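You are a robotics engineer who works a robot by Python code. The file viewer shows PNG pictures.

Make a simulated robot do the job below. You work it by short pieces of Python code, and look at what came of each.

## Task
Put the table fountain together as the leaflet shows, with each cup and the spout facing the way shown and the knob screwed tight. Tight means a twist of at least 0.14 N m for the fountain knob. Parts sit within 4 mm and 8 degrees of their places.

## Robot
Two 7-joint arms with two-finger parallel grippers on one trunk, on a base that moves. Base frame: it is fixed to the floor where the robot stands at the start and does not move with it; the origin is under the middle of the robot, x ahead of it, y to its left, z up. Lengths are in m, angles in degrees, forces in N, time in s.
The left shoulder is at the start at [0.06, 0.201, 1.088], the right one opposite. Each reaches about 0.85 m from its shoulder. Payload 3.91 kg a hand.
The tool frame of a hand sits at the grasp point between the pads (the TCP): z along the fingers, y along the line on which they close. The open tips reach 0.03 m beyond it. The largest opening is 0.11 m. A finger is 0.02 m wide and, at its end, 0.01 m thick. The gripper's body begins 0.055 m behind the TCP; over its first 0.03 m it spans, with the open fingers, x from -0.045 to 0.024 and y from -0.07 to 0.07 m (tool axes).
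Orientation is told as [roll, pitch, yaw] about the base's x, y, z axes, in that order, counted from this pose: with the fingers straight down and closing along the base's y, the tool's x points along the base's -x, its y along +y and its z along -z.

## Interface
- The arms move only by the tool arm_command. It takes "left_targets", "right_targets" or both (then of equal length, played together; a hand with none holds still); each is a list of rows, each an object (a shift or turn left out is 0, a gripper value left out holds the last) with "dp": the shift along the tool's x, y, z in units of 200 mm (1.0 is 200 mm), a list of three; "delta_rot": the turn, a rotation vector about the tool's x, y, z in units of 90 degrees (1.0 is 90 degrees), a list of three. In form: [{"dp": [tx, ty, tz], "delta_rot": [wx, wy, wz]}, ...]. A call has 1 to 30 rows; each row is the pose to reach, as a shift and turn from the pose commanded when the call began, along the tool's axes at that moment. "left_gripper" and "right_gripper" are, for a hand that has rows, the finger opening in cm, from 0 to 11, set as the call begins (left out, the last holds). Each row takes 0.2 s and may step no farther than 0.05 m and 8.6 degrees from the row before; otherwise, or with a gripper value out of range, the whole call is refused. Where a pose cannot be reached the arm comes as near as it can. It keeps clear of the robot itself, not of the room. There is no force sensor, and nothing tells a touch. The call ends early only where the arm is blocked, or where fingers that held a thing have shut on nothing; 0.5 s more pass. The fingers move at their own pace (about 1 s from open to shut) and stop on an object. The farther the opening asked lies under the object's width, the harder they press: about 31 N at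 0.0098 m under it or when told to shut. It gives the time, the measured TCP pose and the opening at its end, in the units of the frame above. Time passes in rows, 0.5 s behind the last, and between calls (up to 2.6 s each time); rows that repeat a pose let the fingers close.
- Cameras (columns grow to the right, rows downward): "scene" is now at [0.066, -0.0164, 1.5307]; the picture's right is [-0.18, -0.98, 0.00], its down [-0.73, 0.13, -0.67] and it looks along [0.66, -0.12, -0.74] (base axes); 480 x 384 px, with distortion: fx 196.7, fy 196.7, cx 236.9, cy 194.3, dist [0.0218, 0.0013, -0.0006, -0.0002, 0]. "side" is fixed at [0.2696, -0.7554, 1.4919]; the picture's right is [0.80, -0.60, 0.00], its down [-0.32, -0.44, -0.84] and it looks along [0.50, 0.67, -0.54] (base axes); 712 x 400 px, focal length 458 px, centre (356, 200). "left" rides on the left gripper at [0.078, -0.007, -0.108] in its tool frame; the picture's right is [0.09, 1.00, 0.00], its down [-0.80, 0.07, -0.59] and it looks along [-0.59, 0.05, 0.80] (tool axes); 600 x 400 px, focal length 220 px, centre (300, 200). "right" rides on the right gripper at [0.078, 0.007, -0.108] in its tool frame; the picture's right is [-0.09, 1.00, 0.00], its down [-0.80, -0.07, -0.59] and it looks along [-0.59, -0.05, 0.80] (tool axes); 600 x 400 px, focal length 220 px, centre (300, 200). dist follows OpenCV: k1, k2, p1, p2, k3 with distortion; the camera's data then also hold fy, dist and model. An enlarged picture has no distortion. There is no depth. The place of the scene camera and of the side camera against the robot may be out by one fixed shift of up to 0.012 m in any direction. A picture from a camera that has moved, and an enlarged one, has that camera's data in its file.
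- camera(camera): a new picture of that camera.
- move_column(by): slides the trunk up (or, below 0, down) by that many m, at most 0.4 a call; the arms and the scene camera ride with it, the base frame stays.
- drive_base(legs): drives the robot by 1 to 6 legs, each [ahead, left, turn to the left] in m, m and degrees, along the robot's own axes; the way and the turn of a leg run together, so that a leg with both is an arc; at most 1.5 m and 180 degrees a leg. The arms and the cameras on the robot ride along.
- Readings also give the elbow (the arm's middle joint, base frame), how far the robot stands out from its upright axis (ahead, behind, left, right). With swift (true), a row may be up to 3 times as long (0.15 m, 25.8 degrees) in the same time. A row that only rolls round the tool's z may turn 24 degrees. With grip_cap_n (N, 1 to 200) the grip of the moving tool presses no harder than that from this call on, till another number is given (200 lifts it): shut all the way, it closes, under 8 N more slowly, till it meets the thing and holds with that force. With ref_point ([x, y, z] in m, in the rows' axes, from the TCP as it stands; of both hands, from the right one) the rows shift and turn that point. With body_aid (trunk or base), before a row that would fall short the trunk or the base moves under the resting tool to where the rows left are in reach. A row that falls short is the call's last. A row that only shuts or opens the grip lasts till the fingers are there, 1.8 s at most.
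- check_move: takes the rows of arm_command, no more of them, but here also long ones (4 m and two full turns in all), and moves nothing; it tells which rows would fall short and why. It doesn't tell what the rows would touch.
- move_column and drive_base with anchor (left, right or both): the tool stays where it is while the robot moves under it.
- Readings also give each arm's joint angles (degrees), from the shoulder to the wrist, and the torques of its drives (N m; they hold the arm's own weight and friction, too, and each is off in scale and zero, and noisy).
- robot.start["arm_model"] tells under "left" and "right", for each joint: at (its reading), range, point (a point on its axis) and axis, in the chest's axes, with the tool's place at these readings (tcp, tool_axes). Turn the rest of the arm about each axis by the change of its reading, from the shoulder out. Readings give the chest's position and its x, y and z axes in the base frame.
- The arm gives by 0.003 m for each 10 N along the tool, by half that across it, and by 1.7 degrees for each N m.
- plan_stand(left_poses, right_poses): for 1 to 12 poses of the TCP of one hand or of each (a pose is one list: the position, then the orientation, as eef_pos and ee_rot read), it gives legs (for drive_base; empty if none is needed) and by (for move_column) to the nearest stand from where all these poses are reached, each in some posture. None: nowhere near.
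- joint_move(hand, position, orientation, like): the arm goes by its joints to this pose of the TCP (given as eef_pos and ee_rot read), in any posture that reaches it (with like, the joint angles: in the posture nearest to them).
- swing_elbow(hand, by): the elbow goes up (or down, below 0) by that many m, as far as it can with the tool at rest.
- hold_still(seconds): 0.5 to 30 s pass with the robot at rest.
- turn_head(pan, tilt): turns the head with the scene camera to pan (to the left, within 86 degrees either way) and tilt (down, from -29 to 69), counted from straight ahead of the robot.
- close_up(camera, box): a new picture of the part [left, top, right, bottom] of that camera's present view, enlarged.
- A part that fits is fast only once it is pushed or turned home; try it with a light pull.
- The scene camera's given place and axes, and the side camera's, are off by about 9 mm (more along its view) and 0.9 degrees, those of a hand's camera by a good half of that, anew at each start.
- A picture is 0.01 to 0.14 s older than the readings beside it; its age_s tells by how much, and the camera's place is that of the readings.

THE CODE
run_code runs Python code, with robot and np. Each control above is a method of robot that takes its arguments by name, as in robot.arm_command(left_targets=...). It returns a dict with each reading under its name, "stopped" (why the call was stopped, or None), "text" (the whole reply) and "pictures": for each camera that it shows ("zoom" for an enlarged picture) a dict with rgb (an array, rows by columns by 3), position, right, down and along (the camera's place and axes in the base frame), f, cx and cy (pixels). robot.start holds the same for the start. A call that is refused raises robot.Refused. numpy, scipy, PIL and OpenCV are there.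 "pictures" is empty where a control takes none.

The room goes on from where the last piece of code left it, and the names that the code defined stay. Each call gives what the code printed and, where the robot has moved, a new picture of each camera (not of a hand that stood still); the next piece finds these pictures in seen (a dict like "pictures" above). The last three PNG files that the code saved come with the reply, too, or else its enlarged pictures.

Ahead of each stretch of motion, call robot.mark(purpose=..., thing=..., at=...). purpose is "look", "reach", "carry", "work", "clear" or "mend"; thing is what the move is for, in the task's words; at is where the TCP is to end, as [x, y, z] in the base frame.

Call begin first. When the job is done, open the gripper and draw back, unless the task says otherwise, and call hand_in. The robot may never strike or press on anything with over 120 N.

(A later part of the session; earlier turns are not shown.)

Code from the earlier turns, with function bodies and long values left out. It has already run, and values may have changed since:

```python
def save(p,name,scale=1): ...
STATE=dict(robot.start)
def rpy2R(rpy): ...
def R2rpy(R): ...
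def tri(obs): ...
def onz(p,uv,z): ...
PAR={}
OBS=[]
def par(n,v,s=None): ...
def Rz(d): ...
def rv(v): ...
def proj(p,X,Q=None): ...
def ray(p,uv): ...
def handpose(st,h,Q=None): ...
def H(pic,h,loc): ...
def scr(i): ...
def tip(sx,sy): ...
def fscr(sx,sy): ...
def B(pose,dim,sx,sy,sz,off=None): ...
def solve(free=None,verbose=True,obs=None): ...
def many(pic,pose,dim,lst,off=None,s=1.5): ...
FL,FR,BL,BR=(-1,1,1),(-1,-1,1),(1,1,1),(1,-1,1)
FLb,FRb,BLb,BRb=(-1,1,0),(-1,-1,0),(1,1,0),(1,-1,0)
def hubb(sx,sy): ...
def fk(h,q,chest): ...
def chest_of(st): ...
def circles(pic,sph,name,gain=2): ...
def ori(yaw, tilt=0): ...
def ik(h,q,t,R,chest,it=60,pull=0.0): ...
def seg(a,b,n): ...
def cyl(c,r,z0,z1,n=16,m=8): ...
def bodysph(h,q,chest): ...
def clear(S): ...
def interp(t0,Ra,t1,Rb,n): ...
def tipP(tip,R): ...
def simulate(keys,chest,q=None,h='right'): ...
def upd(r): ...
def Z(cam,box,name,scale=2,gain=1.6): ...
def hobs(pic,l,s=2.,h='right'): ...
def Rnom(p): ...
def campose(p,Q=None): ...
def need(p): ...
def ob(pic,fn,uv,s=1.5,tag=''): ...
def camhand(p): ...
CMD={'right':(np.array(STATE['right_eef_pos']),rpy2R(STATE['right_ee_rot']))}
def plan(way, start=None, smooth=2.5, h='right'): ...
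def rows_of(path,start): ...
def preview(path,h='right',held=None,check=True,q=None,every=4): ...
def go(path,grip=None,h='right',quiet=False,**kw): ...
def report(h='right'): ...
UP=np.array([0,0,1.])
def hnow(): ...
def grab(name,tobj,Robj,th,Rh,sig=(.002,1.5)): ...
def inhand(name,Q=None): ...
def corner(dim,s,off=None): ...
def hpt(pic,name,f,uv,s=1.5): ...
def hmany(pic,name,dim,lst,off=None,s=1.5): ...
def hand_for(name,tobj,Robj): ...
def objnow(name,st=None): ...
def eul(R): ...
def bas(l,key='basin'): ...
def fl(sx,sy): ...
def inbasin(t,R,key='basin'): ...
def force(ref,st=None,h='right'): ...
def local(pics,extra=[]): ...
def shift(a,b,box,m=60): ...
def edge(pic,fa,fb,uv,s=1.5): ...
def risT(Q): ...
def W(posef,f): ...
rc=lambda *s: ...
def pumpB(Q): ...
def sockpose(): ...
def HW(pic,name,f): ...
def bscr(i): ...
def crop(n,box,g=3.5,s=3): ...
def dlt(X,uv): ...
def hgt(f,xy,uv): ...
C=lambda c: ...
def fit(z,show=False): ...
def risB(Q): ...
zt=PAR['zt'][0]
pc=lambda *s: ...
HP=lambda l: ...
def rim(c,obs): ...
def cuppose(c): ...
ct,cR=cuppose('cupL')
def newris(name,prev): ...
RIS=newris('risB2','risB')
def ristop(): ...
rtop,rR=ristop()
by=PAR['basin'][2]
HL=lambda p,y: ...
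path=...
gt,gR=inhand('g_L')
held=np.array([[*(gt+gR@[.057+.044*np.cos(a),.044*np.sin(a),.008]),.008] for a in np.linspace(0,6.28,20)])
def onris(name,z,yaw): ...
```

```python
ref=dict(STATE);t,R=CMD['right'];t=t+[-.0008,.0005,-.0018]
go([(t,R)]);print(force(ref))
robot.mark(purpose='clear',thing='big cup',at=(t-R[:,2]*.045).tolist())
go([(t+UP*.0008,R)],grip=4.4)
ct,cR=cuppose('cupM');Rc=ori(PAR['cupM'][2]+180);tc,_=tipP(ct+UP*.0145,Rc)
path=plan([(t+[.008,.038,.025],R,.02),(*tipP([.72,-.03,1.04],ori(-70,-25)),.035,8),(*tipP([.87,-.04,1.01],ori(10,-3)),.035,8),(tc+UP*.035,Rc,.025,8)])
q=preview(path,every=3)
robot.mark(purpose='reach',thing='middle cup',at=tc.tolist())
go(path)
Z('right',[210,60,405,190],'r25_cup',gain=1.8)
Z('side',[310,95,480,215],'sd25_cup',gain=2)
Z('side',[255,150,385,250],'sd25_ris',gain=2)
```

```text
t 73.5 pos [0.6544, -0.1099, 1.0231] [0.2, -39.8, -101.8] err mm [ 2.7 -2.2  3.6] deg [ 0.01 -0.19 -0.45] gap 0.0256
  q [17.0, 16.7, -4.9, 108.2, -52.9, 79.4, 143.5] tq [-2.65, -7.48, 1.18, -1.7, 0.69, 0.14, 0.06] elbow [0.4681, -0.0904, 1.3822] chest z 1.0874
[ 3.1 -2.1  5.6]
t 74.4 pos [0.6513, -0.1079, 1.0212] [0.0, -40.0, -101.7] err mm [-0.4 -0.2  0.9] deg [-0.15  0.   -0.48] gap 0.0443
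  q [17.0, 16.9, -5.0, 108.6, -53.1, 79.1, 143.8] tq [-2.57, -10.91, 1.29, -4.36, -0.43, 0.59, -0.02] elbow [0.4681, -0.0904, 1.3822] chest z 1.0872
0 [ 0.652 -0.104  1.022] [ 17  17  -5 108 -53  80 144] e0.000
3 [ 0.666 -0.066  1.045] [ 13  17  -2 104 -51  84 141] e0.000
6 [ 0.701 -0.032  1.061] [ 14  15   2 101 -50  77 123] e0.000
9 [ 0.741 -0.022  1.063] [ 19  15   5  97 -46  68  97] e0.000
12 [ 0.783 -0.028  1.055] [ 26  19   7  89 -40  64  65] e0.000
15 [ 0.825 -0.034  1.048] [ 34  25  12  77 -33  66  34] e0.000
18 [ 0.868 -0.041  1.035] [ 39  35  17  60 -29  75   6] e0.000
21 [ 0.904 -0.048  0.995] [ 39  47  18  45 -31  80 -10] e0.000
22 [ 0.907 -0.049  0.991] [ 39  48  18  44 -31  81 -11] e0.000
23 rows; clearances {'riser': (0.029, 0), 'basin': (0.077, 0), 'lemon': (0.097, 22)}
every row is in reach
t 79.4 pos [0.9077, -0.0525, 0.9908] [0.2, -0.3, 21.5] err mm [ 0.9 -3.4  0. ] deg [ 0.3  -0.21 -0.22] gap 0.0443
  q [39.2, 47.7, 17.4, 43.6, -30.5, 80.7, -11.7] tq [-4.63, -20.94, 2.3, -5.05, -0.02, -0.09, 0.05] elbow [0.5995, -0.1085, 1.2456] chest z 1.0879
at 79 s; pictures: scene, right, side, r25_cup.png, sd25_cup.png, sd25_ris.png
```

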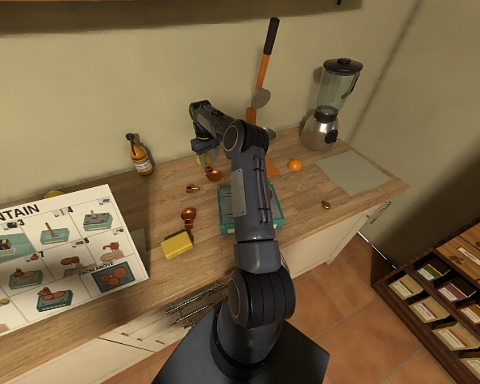

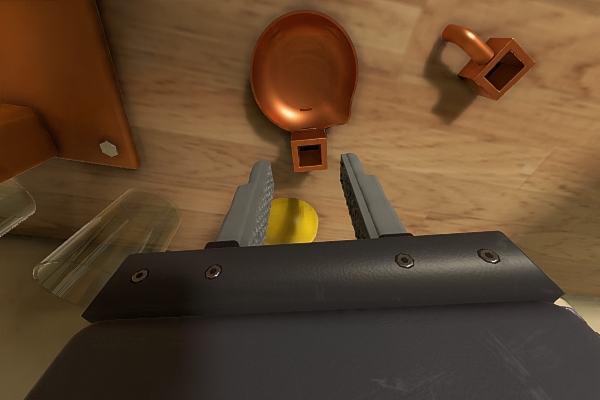

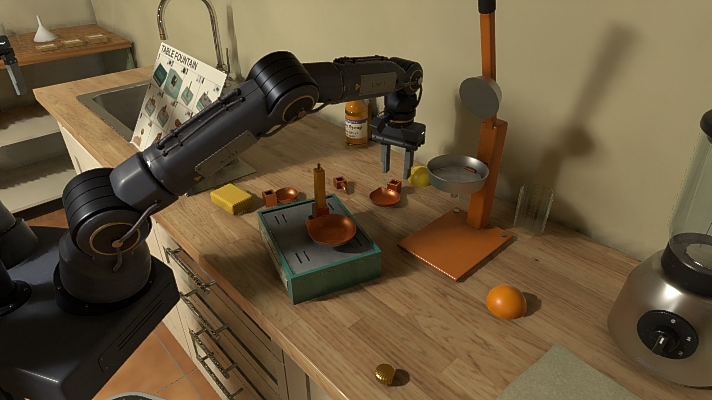

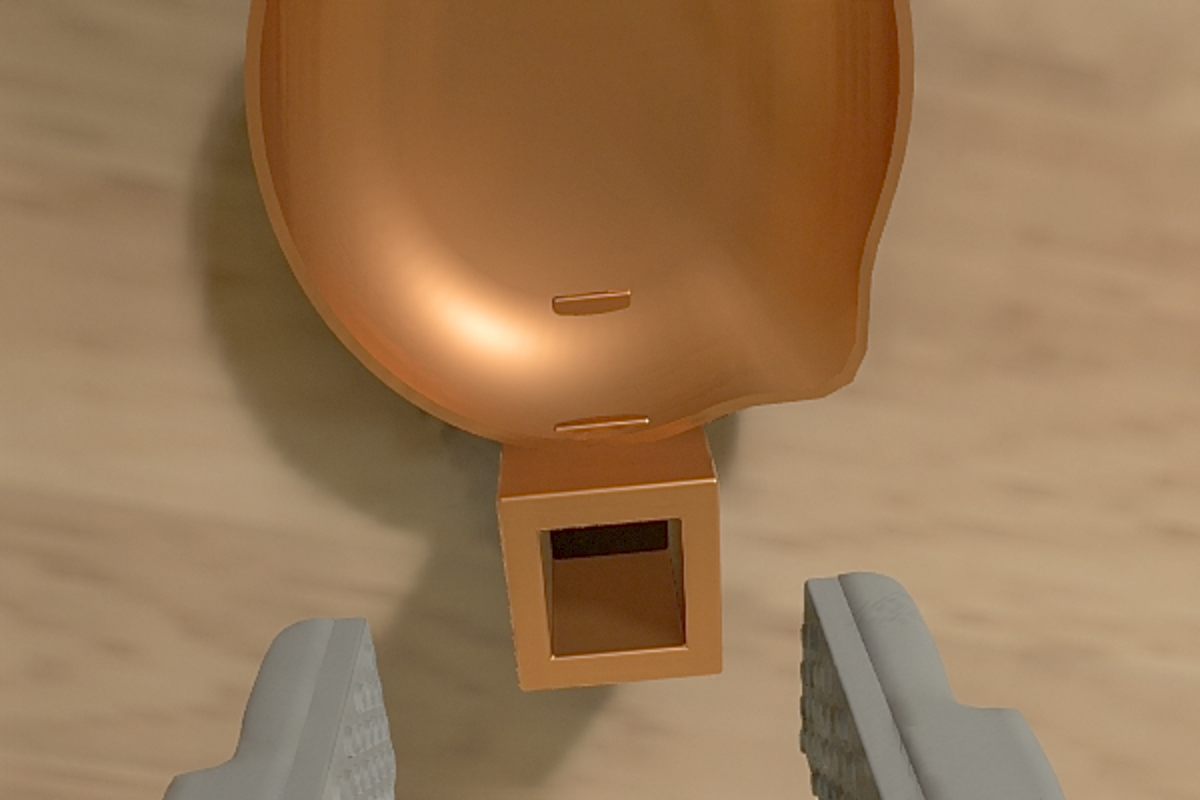

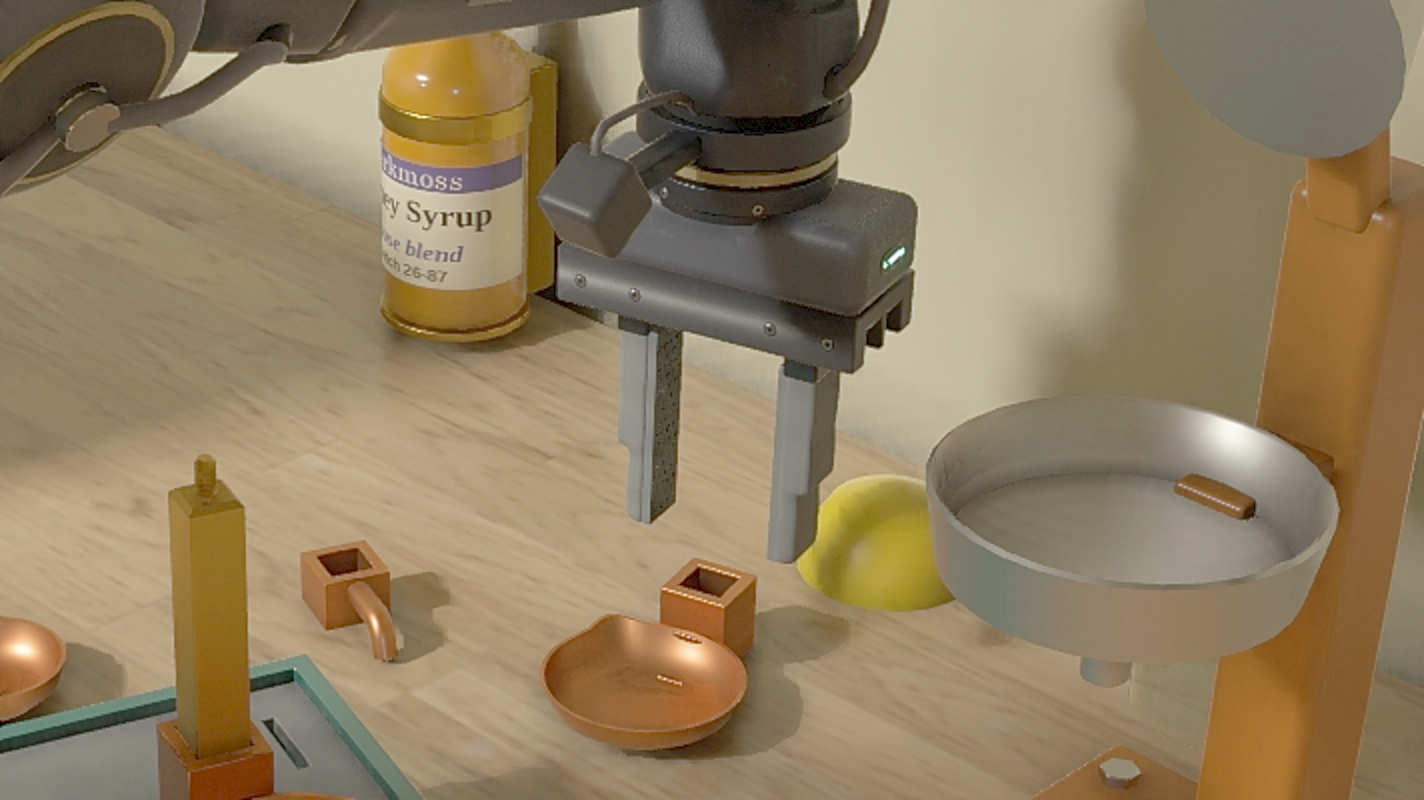

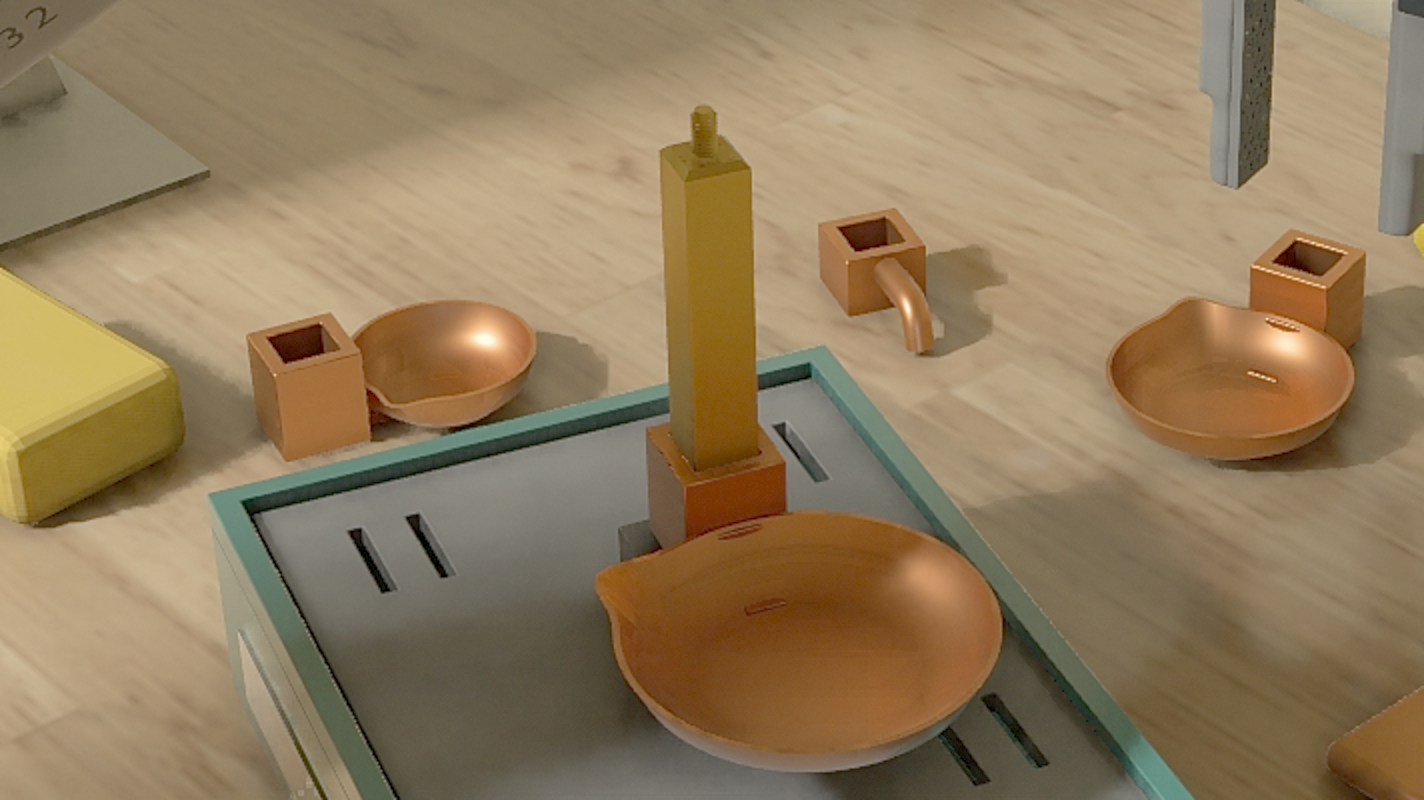

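```python
many('r25_cup','cupM','cupM_d',[(BL,(497,499)),(BR,(718,480)),(FL,(521,691)),(FR,(723,673))],s=2)
hobs('sd25_cup',[(scr(2),(580,281)),(scr(1),(635,295)),(scr(-1),(769,329)),(scr(-2),(828,345)),(tip(1,1),(649,524)),(tip(-1,1),(676,504))],1.3)
solve(['h_right_79.4','cupM','cupM_d']);CMD['right']=hnow()
RIS=newris('risB3','risB2')
for c,uv in [((-1,1,1),(659,151)),((-1,-1,1),(685,181)),((1,-1,1),(752,167))]: ob('sd25_ris',W(RIS,rc(*c)),uv,1.2)
solve(['risB3'],obs=OBS[-3:]);print(inbasin(*ristop()))
ct,cR=cuppose('cupM');Rc=ori(PAR['cupM'][2]+180);tc,_=tipP(ct+UP*.015,Rc)
go(plan([(tc,Rc,.016)],smooth=2))
go([CMD['right']],grip=0)
Z('right',[210,110,405,240],'r26_cup',gain=1.8)
Z('side',[310,115,480,215],'sd26_cup',gain=2)
```

```text
cupM [   0.9068   -0.0491 -158.3373] +- [0.0002 0.0001 0.3191]
cupM_d [0.0127 0.029 ] +- [0.0001 0.0002]
rms 0.5969018217340539
  bad sd18_plate [270. 296.] [ 2.5183 -3.346 ]
  bad sd18_plate [649. 348.] [-0.7578  4.029 ]
true hand [ 0.908  -0.0524  0.992 ] [ 0.1622 -0.2093 21.4982] minus cmd mm [ 1.2 -3.3  1.2] [ 0.23 -0.13 -0.22]
risB3 [0.0162 0.0129 0.0244 0.5413 0.5727 0.8951] +- [0.0004 0.0004 0.0001 0.1833 0.1593 0.9409]
rms 0.41526429350046595
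(array([0.0178, 0.0115, 0.1819]), array([0.5458, 0.5684, 0.8978]))
t 80.6 pos [0.9062, -0.05, 0.9576] [-0.2, 0.3, 21.4] err mm [-0.6 -0.9  1.3] deg [-0.3   0.21 -0.26] gap 0.0443
  q [39.7, 49.5, 16.4, 46.5, -30.9, 76.4, -10.5] tq [-4.62, -20.69, 2.22, -4.91, -0.06, -0.08, 0.05] elbow [0.6041, -0.1067, 1.2359] chest z 1.0879
t 82.0 pos [0.9064, -0.0497, 0.9577] [-0.2, 0.4, 21.4] err mm [-0.4 -0.6  1.4] deg [-0.33  0.3  -0.26] gap 0.0252
  q [39.6, 49.7, 16.4, 46.2, -30.8, 76.6, -10.5] tq [-5.44, -20.01, 2.05, -5.42, -0.1, 0.01, 0.07] elbow [0.6088, -0.1033, 1.2347] chest z 1.0879
at 82 s; pictures: scene, right, side, r26_cup.png, sd26_cup.png
```

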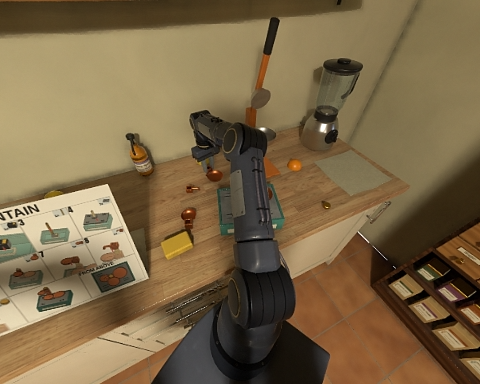

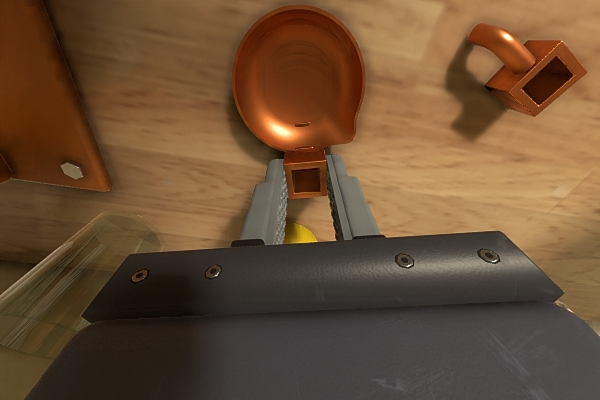

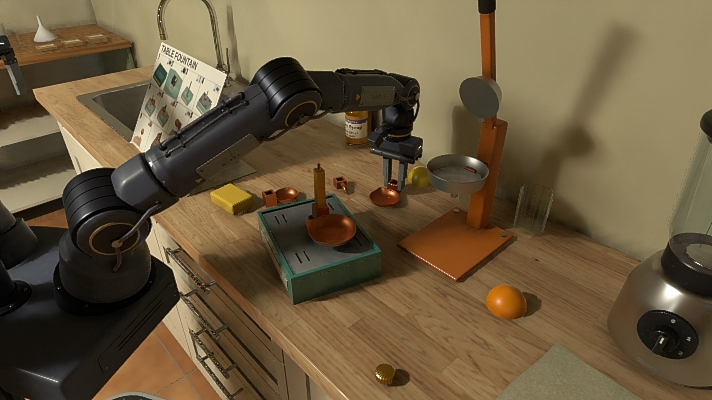

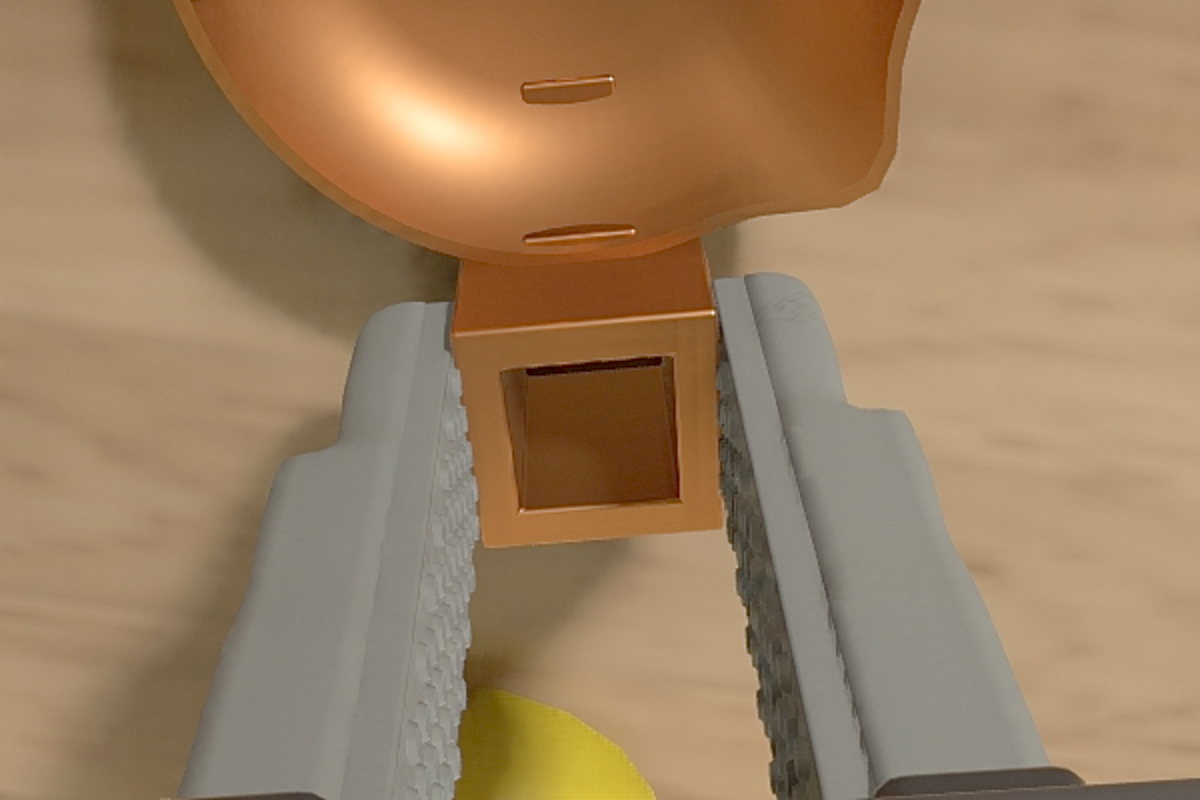

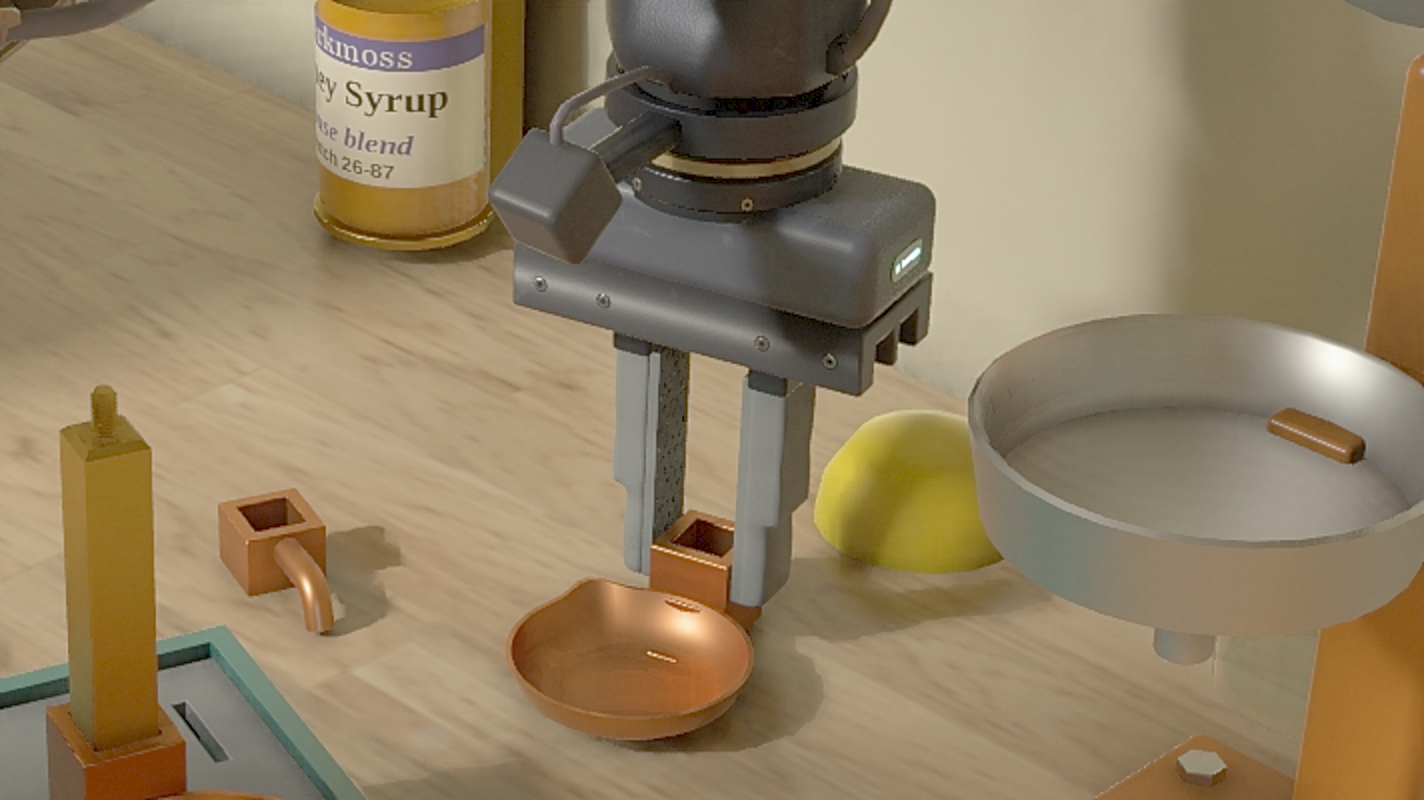

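```python
grab('g_M',ct,cR,np.array(STATE['right_eef_pos']),rpy2R(STATE['right_ee_rot']),sig=(.001,.4))
hmany('r26_cup','g_M','cupM_d',[(BL,(451,334)),(BR,(716,312)),(FL,(484,548)),(FR,(723,528))],s=2)
hobs('sd26_cup',[(scr(2),(541,284)),(scr(1),(603,301)),(scr(-1),(762,343)),(scr(-2),(830,361))],1.3)
hmany('sd26_cup','g_M','cupM_d',[(BR,(651,546)),(FR,(692,510))])
local(['r26_cup','sd26_cup'],['g_M'])
rtop,rR=ristop();HL=lambda p,y:hand_for('g_M',p,Rz(y));ym=by+.6-180
path=plan([(*HL(ct+[-.005,0,.045],PAR['cupM'][2]),.025),(*HL([.79,-.075,1.135],-175),.04),(*HL([*rtop[:2],1.13],ym),.035),(*HL(rtop+UP*.009,ym),.01)])
gt,gR=inhand('g_M');held=np.array([[*(gt+gR@[.049+.036*np.cos(a),.036*np.sin(a),.008]),.008] for a in np.linspace(0,6.28,20)])
preview(path[:-3],held=held,every=5)
robot.mark(purpose='carry',thing='middle cup',at=HL(np.r_[rtop[:2],zt+.1034],ym)[0].tolist())
go(path)
Z('right',[120,10,480,250],'r27_cup',gain=1.8)
Z('side',[235,85,405,205],'sd27_cup',gain=2)
Z('scene',[205,135,285,199],'sc27_cup',scale=2.5,gain=2.2)
```

```text
g_M [-0.0008  0.0001  0.0466  0.0583 -0.0315  0.0004] +- [0.0003 0.0002 0.0004 0.366  0.3536 0.2681]
rms 0.41937927910809525
0 [ 0.906 -0.049  0.962] [ 40  49  17  46 -31  77 -11] e0.000
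5 [ 0.843 -0.063  1.097] [ 39  30  17  57 -27  86  -2] e0.000
10 [ 0.712 -0.104  1.179] [ 44   4  15  79 -18  88  10] e0.000
13 [ 0.65  -0.128  1.166] [ 48  -7  11  92 -15  83  10] e0.000
14 rows; clearances {'lemon': (0.066, 0), 'riser': (0.017, 13), 'basin': (0.064, 3), 'press': (0.098, 6)}
every row is in reach
t 85.7 pos [0.6473, -0.1259, 1.1484] [-0.3, 0.4, -11.2] err mm [-2.2  2.6 -0.4] deg [-0.16  0.    0.31] gap 0.0252
  q [46.7, -6.7, 9.0, 95.2, -15.1, 79.6, 10.7] tq [-1.42, -8.98, 1.55, -5.96, -0.09, -0.04, 0.05] elbow [0.3428, -0.1218, 1.413] chest z 1.0876
at 86 s; pictures: scene, right, side, r27_cup.png, sd27_cup.png, sc27_cup.png
```

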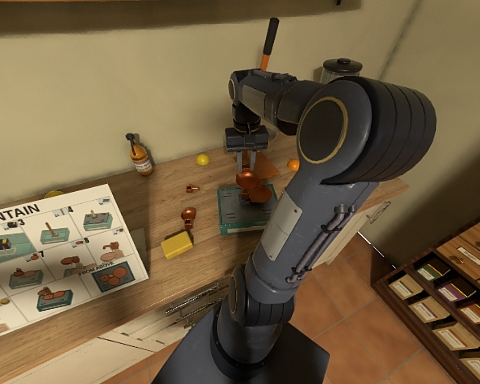

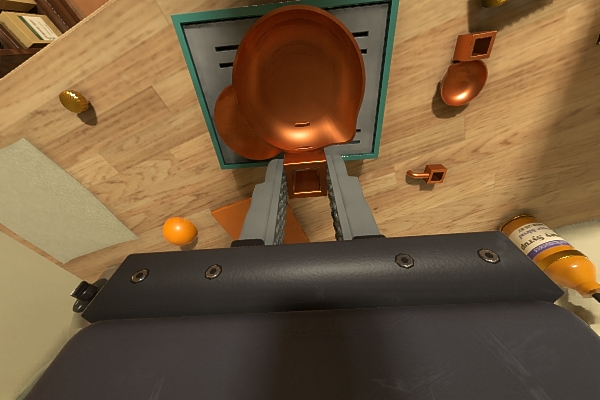

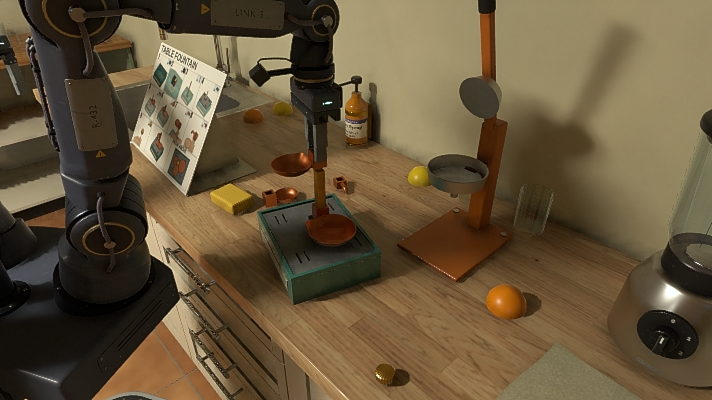

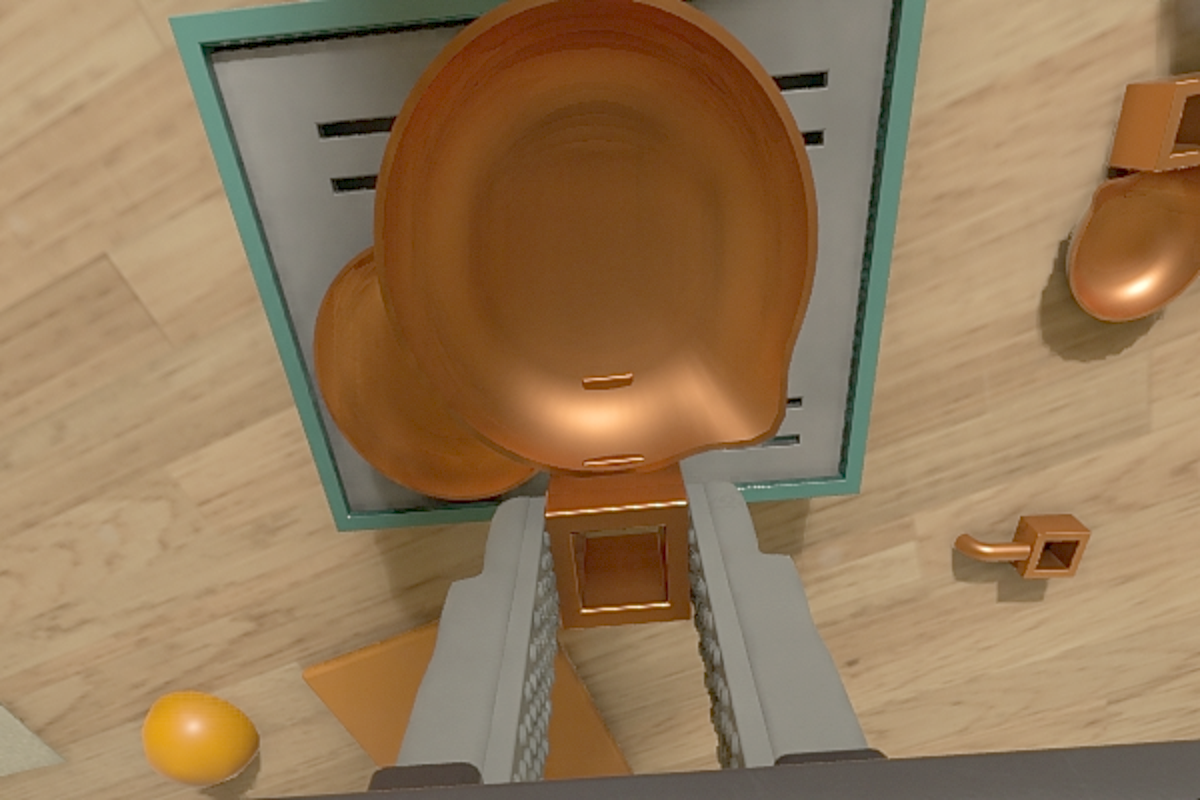

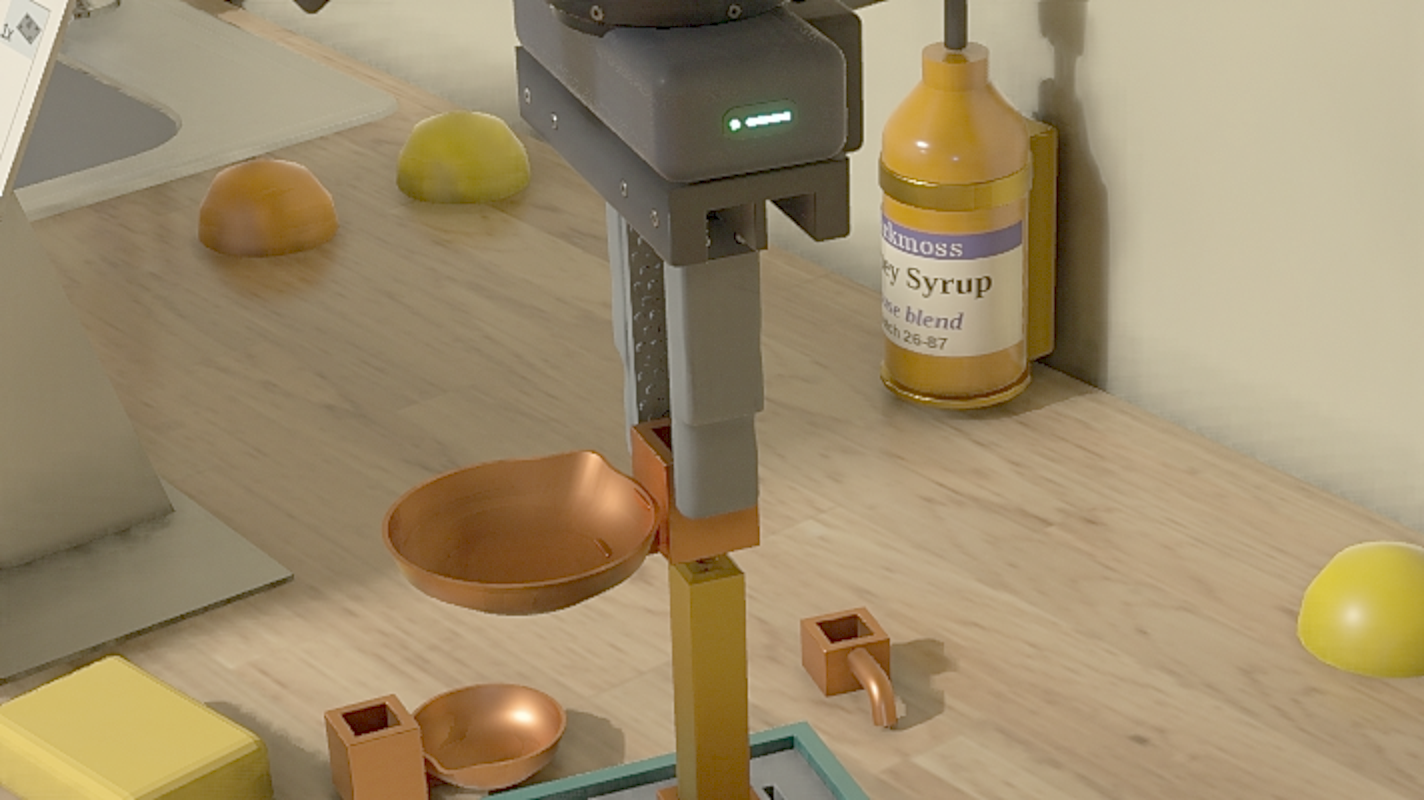

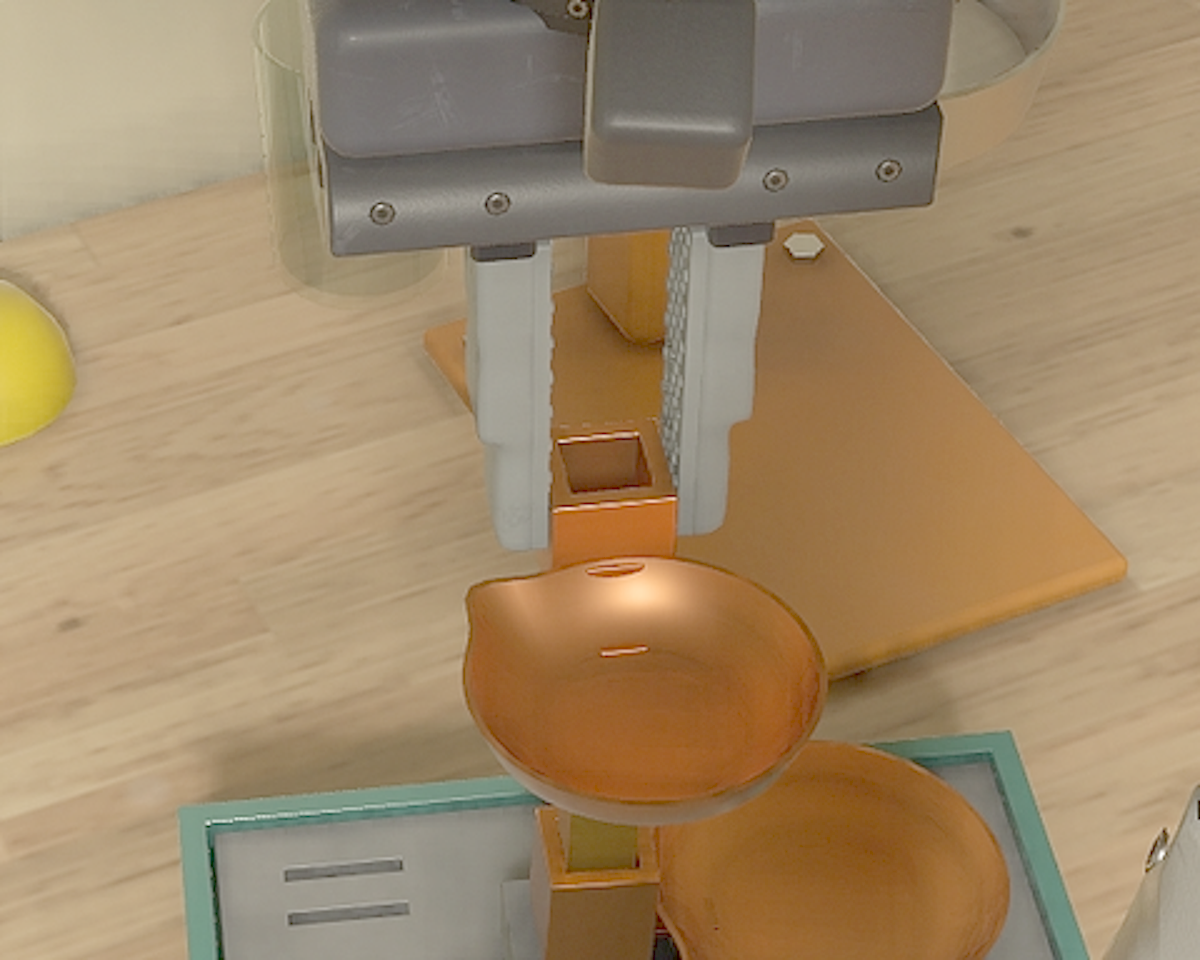

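```python
many('r27_cup','basin','basin_d',[(FR,(168,18)),(BR,(338,532)),(BL,(860,493))],s=1.5)
hmany('sd27_cup','g_M','cupM_d',[(BLb,(671,565)),(FLb,(760,544)),(BR,(631,426))])
hobs('sd27_cup',[(scr(2),(527,95)),(scr(1),(554,121)),(scr(-1),(624,189)),(scr(-2),(655,218))],1.3)
hobs('sc27_cup',[(scr(2),(382,213)),(scr(1),(497,203)),(scr(-1),(775,180)),(scr(-2),(888,170))],1.5)
hmany('sc27_cup','g_M','cupM_d',[(BR,(554,508)),(BL,(677,496))],s=2)
many('sc27_cup','basin','basin_d',[(BL,(178,807)),(BR,(1011,730))],s=2)
local(['r27_cup','sd27_cup','sc27_cup','r26_cup'],['g_M']);hnow();print('cup',*inbasin(*objnow('g_M')),'riser',*inbasin(*ristop()))
print([proj('sd27_cup',W(RIS,rc(*c))(PAR)).round() for c in[(-1,-1,1),(1,-1,1)]])
```

```text
g_M [-0.0008  0.0001  0.0466  0.0092  0.0115 -0.022 ] +- [0.0002 0.0002 0.0003 0.3571 0.3076 0.264 ]
rms 0.34609276210410567
true hand [ 0.6486 -0.1265  1.1491] [ -0.2377   0.419  -11.3033] minus cmd mm [-0.9  2.   0.3] [-0.1   0.01  0.21]
cup [0.0165 0.0132 0.1911] [   0.0465   -0.0309 -179.1674] riser [0.0178 0.0115 0.1819] [0.5458 0.5684 0.8978]
[array([690., 585.]), array([745., 572.])]
at 86 s; pictures: none, as the robot has not moved
```

```python
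CMD['right']=hnow()
go(plan([(*onris('g_M',.187,180.3),.003),(*onris('g_M',.178,180.3),.005),(*onris('g_M',.16,180.2),.01),(*onris('g_M',.113,180),.018),(*onris('g_M',.1018,180),.005)],smooth=1.5))
Z('side',[235,125,405,245],'sd28_cup',gain=2)
Z('scene',[205,150,285,214],'sc28_cup',scale=2.5,gain=2.2)
```

```text
true hand [ 0.6486 -0.1265  1.1491] [ -0.2377   0.419  -11.3033] minus cmd mm [-0.9  2.   0.3] [-0.1   0.01  0.21]
t 88.3 pos [0.6496, -0.1269, 1.0629] [-0.1, 0.3, -12.2] err mm [0.7 0.6 3.2] deg [ 0.07 -0.11 -0.36] gap 0.0252
  q [47.8, -1.7, 6.2, 105.6, -16.5, 63.7, 12.2] tq [-0.82, -7.02, 0.6, -3.35, -0.12, 0.1, 0.0] elbow [0.3744, -0.1267, 1.4068] chest z 1.0878
at 88 s; pictures: scene, right, side, sd28_cup.png, sc28_cup.png
```

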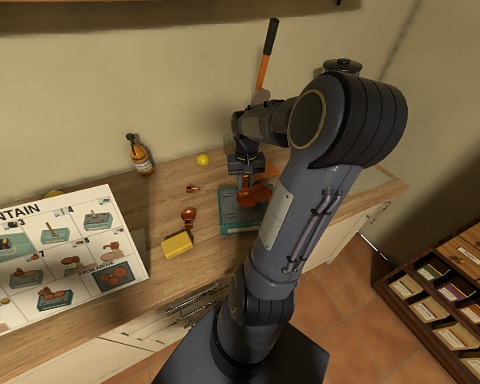

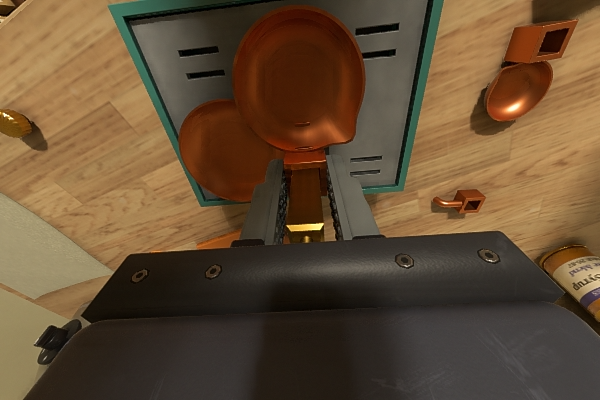

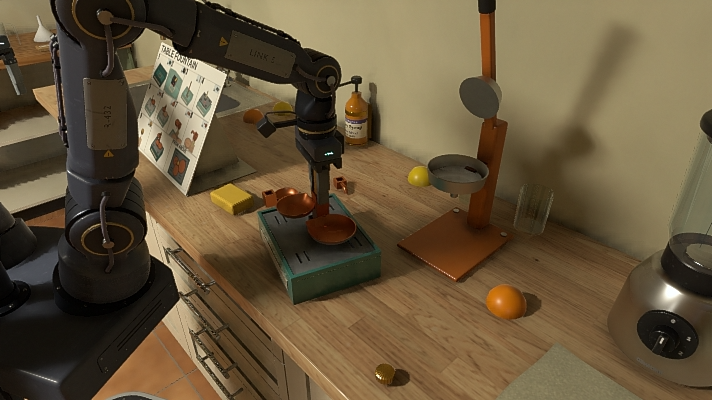

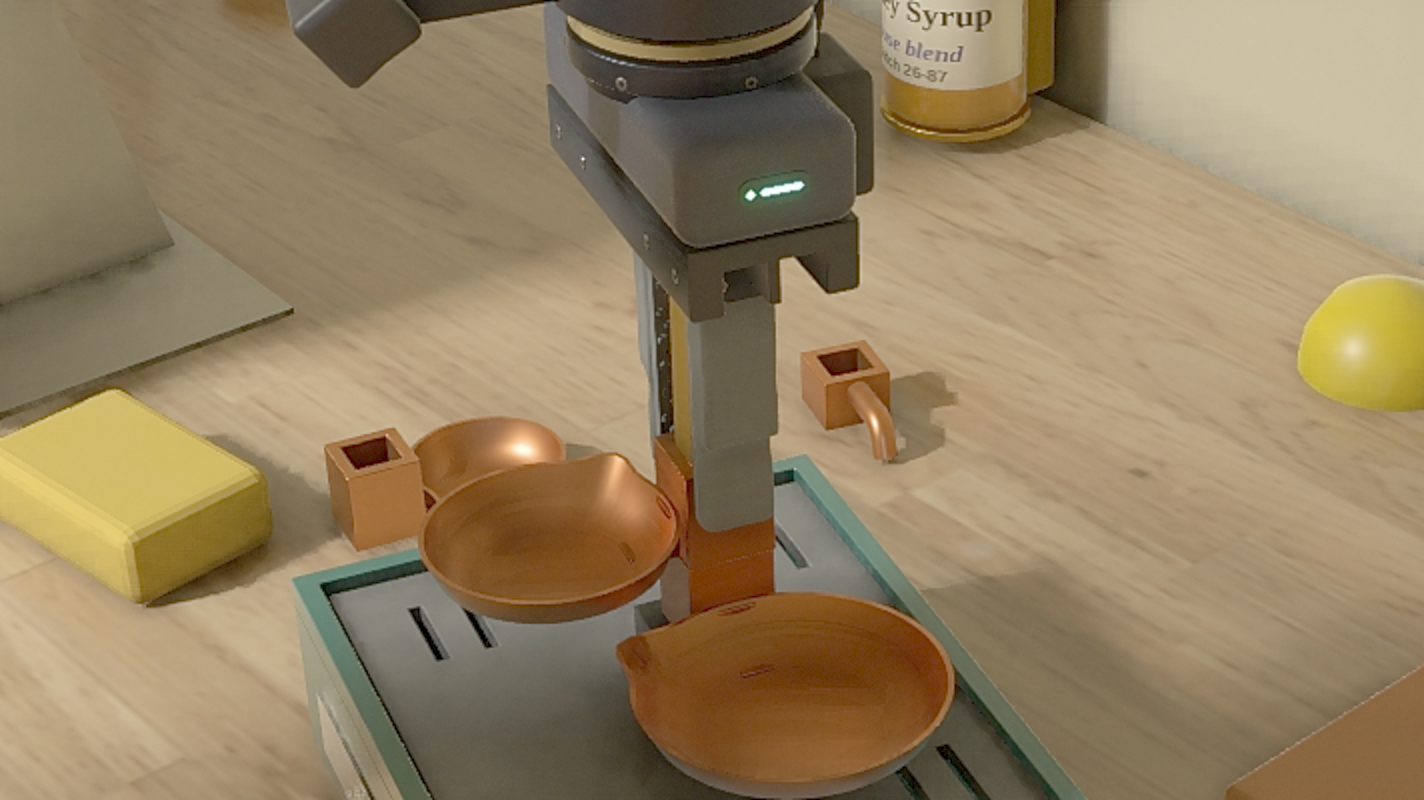

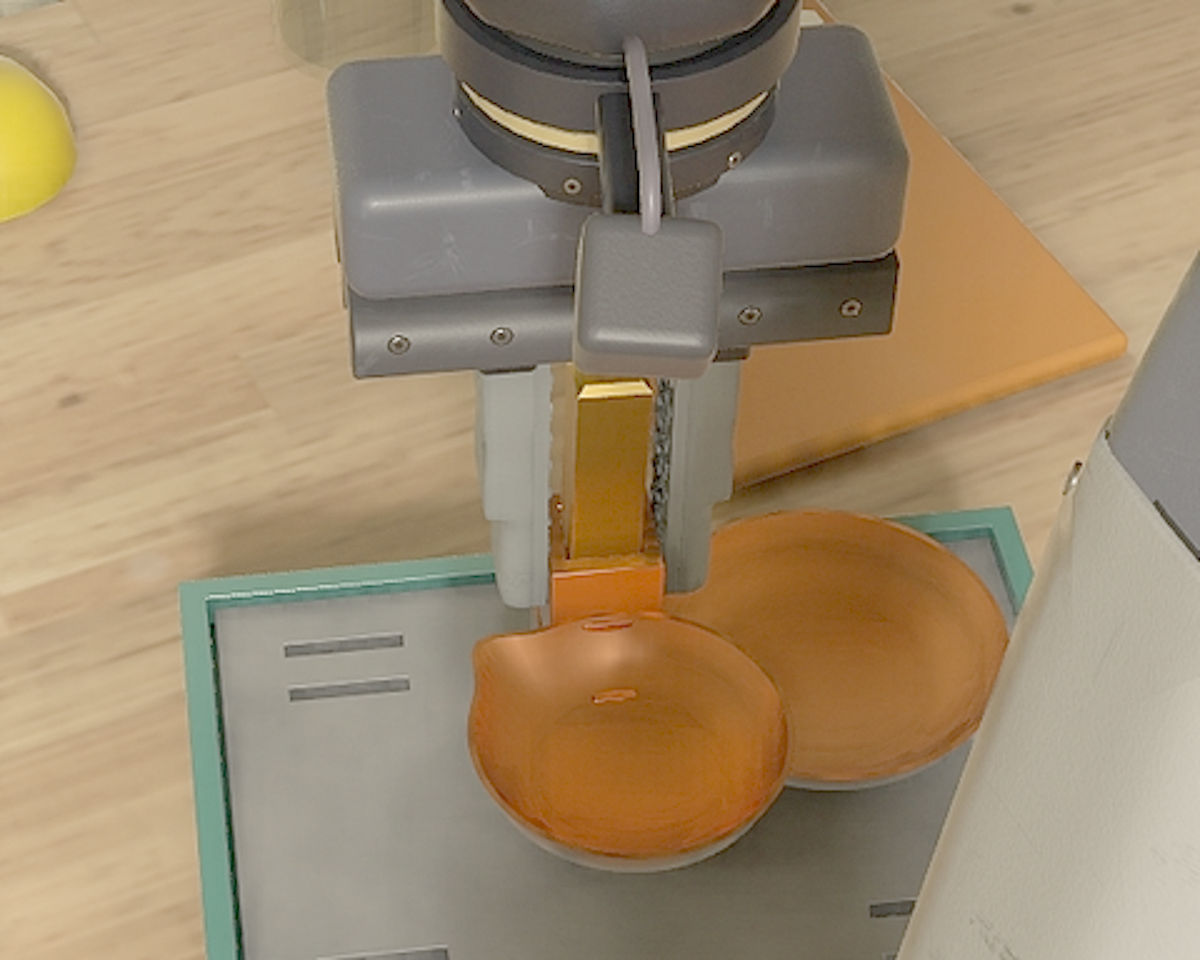

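```python
hobs('sc28_cup',[(scr(2),(399,343)),(scr(1),(501,335)),(scr(-1),(750,315)),(scr(-2),(851,307))],1.5)
hmany('sc28_cup','g_M','cupM_d',[(BR,(552,575)),(BL,(664,564))],s=2)
many('sc28_cup','basin','basin_d',[(BL,(179,583)),(BR,(1011,506))],s=2)
hobs('sd28_cup',[(scr(2),(558,132)),(scr(1),(583,163)),(scr(-1),(647,241)),(scr(-2),(675,276))],1.3)
local(['sd28_cup','sc28_cup']);print('cup',*inbasin(*objnow('g_M')))
t,R=CMD['right'];t=t+UP*.002
robot.mark(purpose='clear',thing='middle cup',at=(t+UP*.09).tolist())
go([(t,R)],grip=4.4)
ct,cR=cuppose('cupS');Rc=ori(PAR['cupS'][2]);tc,_=tipP(ct+UP*.015,Rc)
path=plan([(t+[.008,0,.08],R,.03),(t+[.012,.02,.10],R,.03),(t+[.008,.10,.085],Rc,.04),(tc+UP*.09,Rc,.04),(tc+UP*.035,Rc,.025)])
fing=np.array([[x,y*.028,z,.006] for x in(-.005,.005) for y in(-1,1) for z in np.linspace(-.05,.025,10)])
q=preview(path,held=fing,every=3)
robot.mark(purpose='reach',thing='small cup',at=tc.tolist())
assert min(clear(np.c_[fing[:,:3]@R.T+t,fing[:,3]])['riser'] for t,R in path)>.014
go(path)
Z('right',[210,90,405,220],'r29_cup',gain=1.8)
Z('side',[210,115,390,235],'sd29_cup',gain=2)
Z('side',[255,150,385,250],'sd29_ris',gain=2)
```

```text
rms 0.43333075055026177
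cup [0.0178 0.0125 0.1052] [ -0.0956   0.0705 179.9343]
t 89.2 pos [0.6491, -0.1277, 1.0631] [-0.2, 0.4, -12.2] err mm [ 0.2 -0.2  1.4] deg [-0.01  0.01 -0.36] gap 0.0442
  q [47.8, -1.8, 6.2, 105.8, -16.5, 63.7, 12.2] tq [-1.63, -9.76, 1.66, -5.52, -0.08, 0.05, 0.04] elbow [0.3671, -0.1287, 1.4066] chest z 1.0875
0 [ 0.649 -0.128  1.068] [ 47  -2   7 105 -17  65  12] e0.000
3 [ 0.657 -0.122  1.136] [ 46  -5   9  96 -16  78  13] e0.000
6 [ 0.657 -0.041  1.146] [ 39  -3  18  96 -18  79  26] e0.000
9 [0.649 0.047 1.081] [ 32   6  25 104 -24  69  45] e0.000
12 [0.645 0.087 1.01 ] [ 28  16  25 109 -32  59  57] e0.000
14 [0.645 0.087 0.991] [ 28  18  24 111 -34  56  59] e0.000
15 rows; clearances {'riser': (0.004, 0), 'basin': (0.065, 0), 'cupS': (0.021, 14), 'leaflet': (0.091, 11)}
every row is in reach
t 92.5 pos [0.6471, 0.0873, 0.9913] [0.0, 0.1, -8.9] err mm [2.1 0.3 0. ] deg [ 0.02  0.1  -0.44] gap 0.0442
  q [30.6, 18.3, 26.1, 110.4, -34.2, 56.1, 59.1] tq [-3.03, -11.35, 2.54, -4.05, -0.1, -0.08, 0.04] elbow [0.4781, -0.113, 1.371] chest z 1.0881
at 92 s; pictures: scene, right, side, r29_cup.png, sd29_cup.png, sd29_ris.png
```

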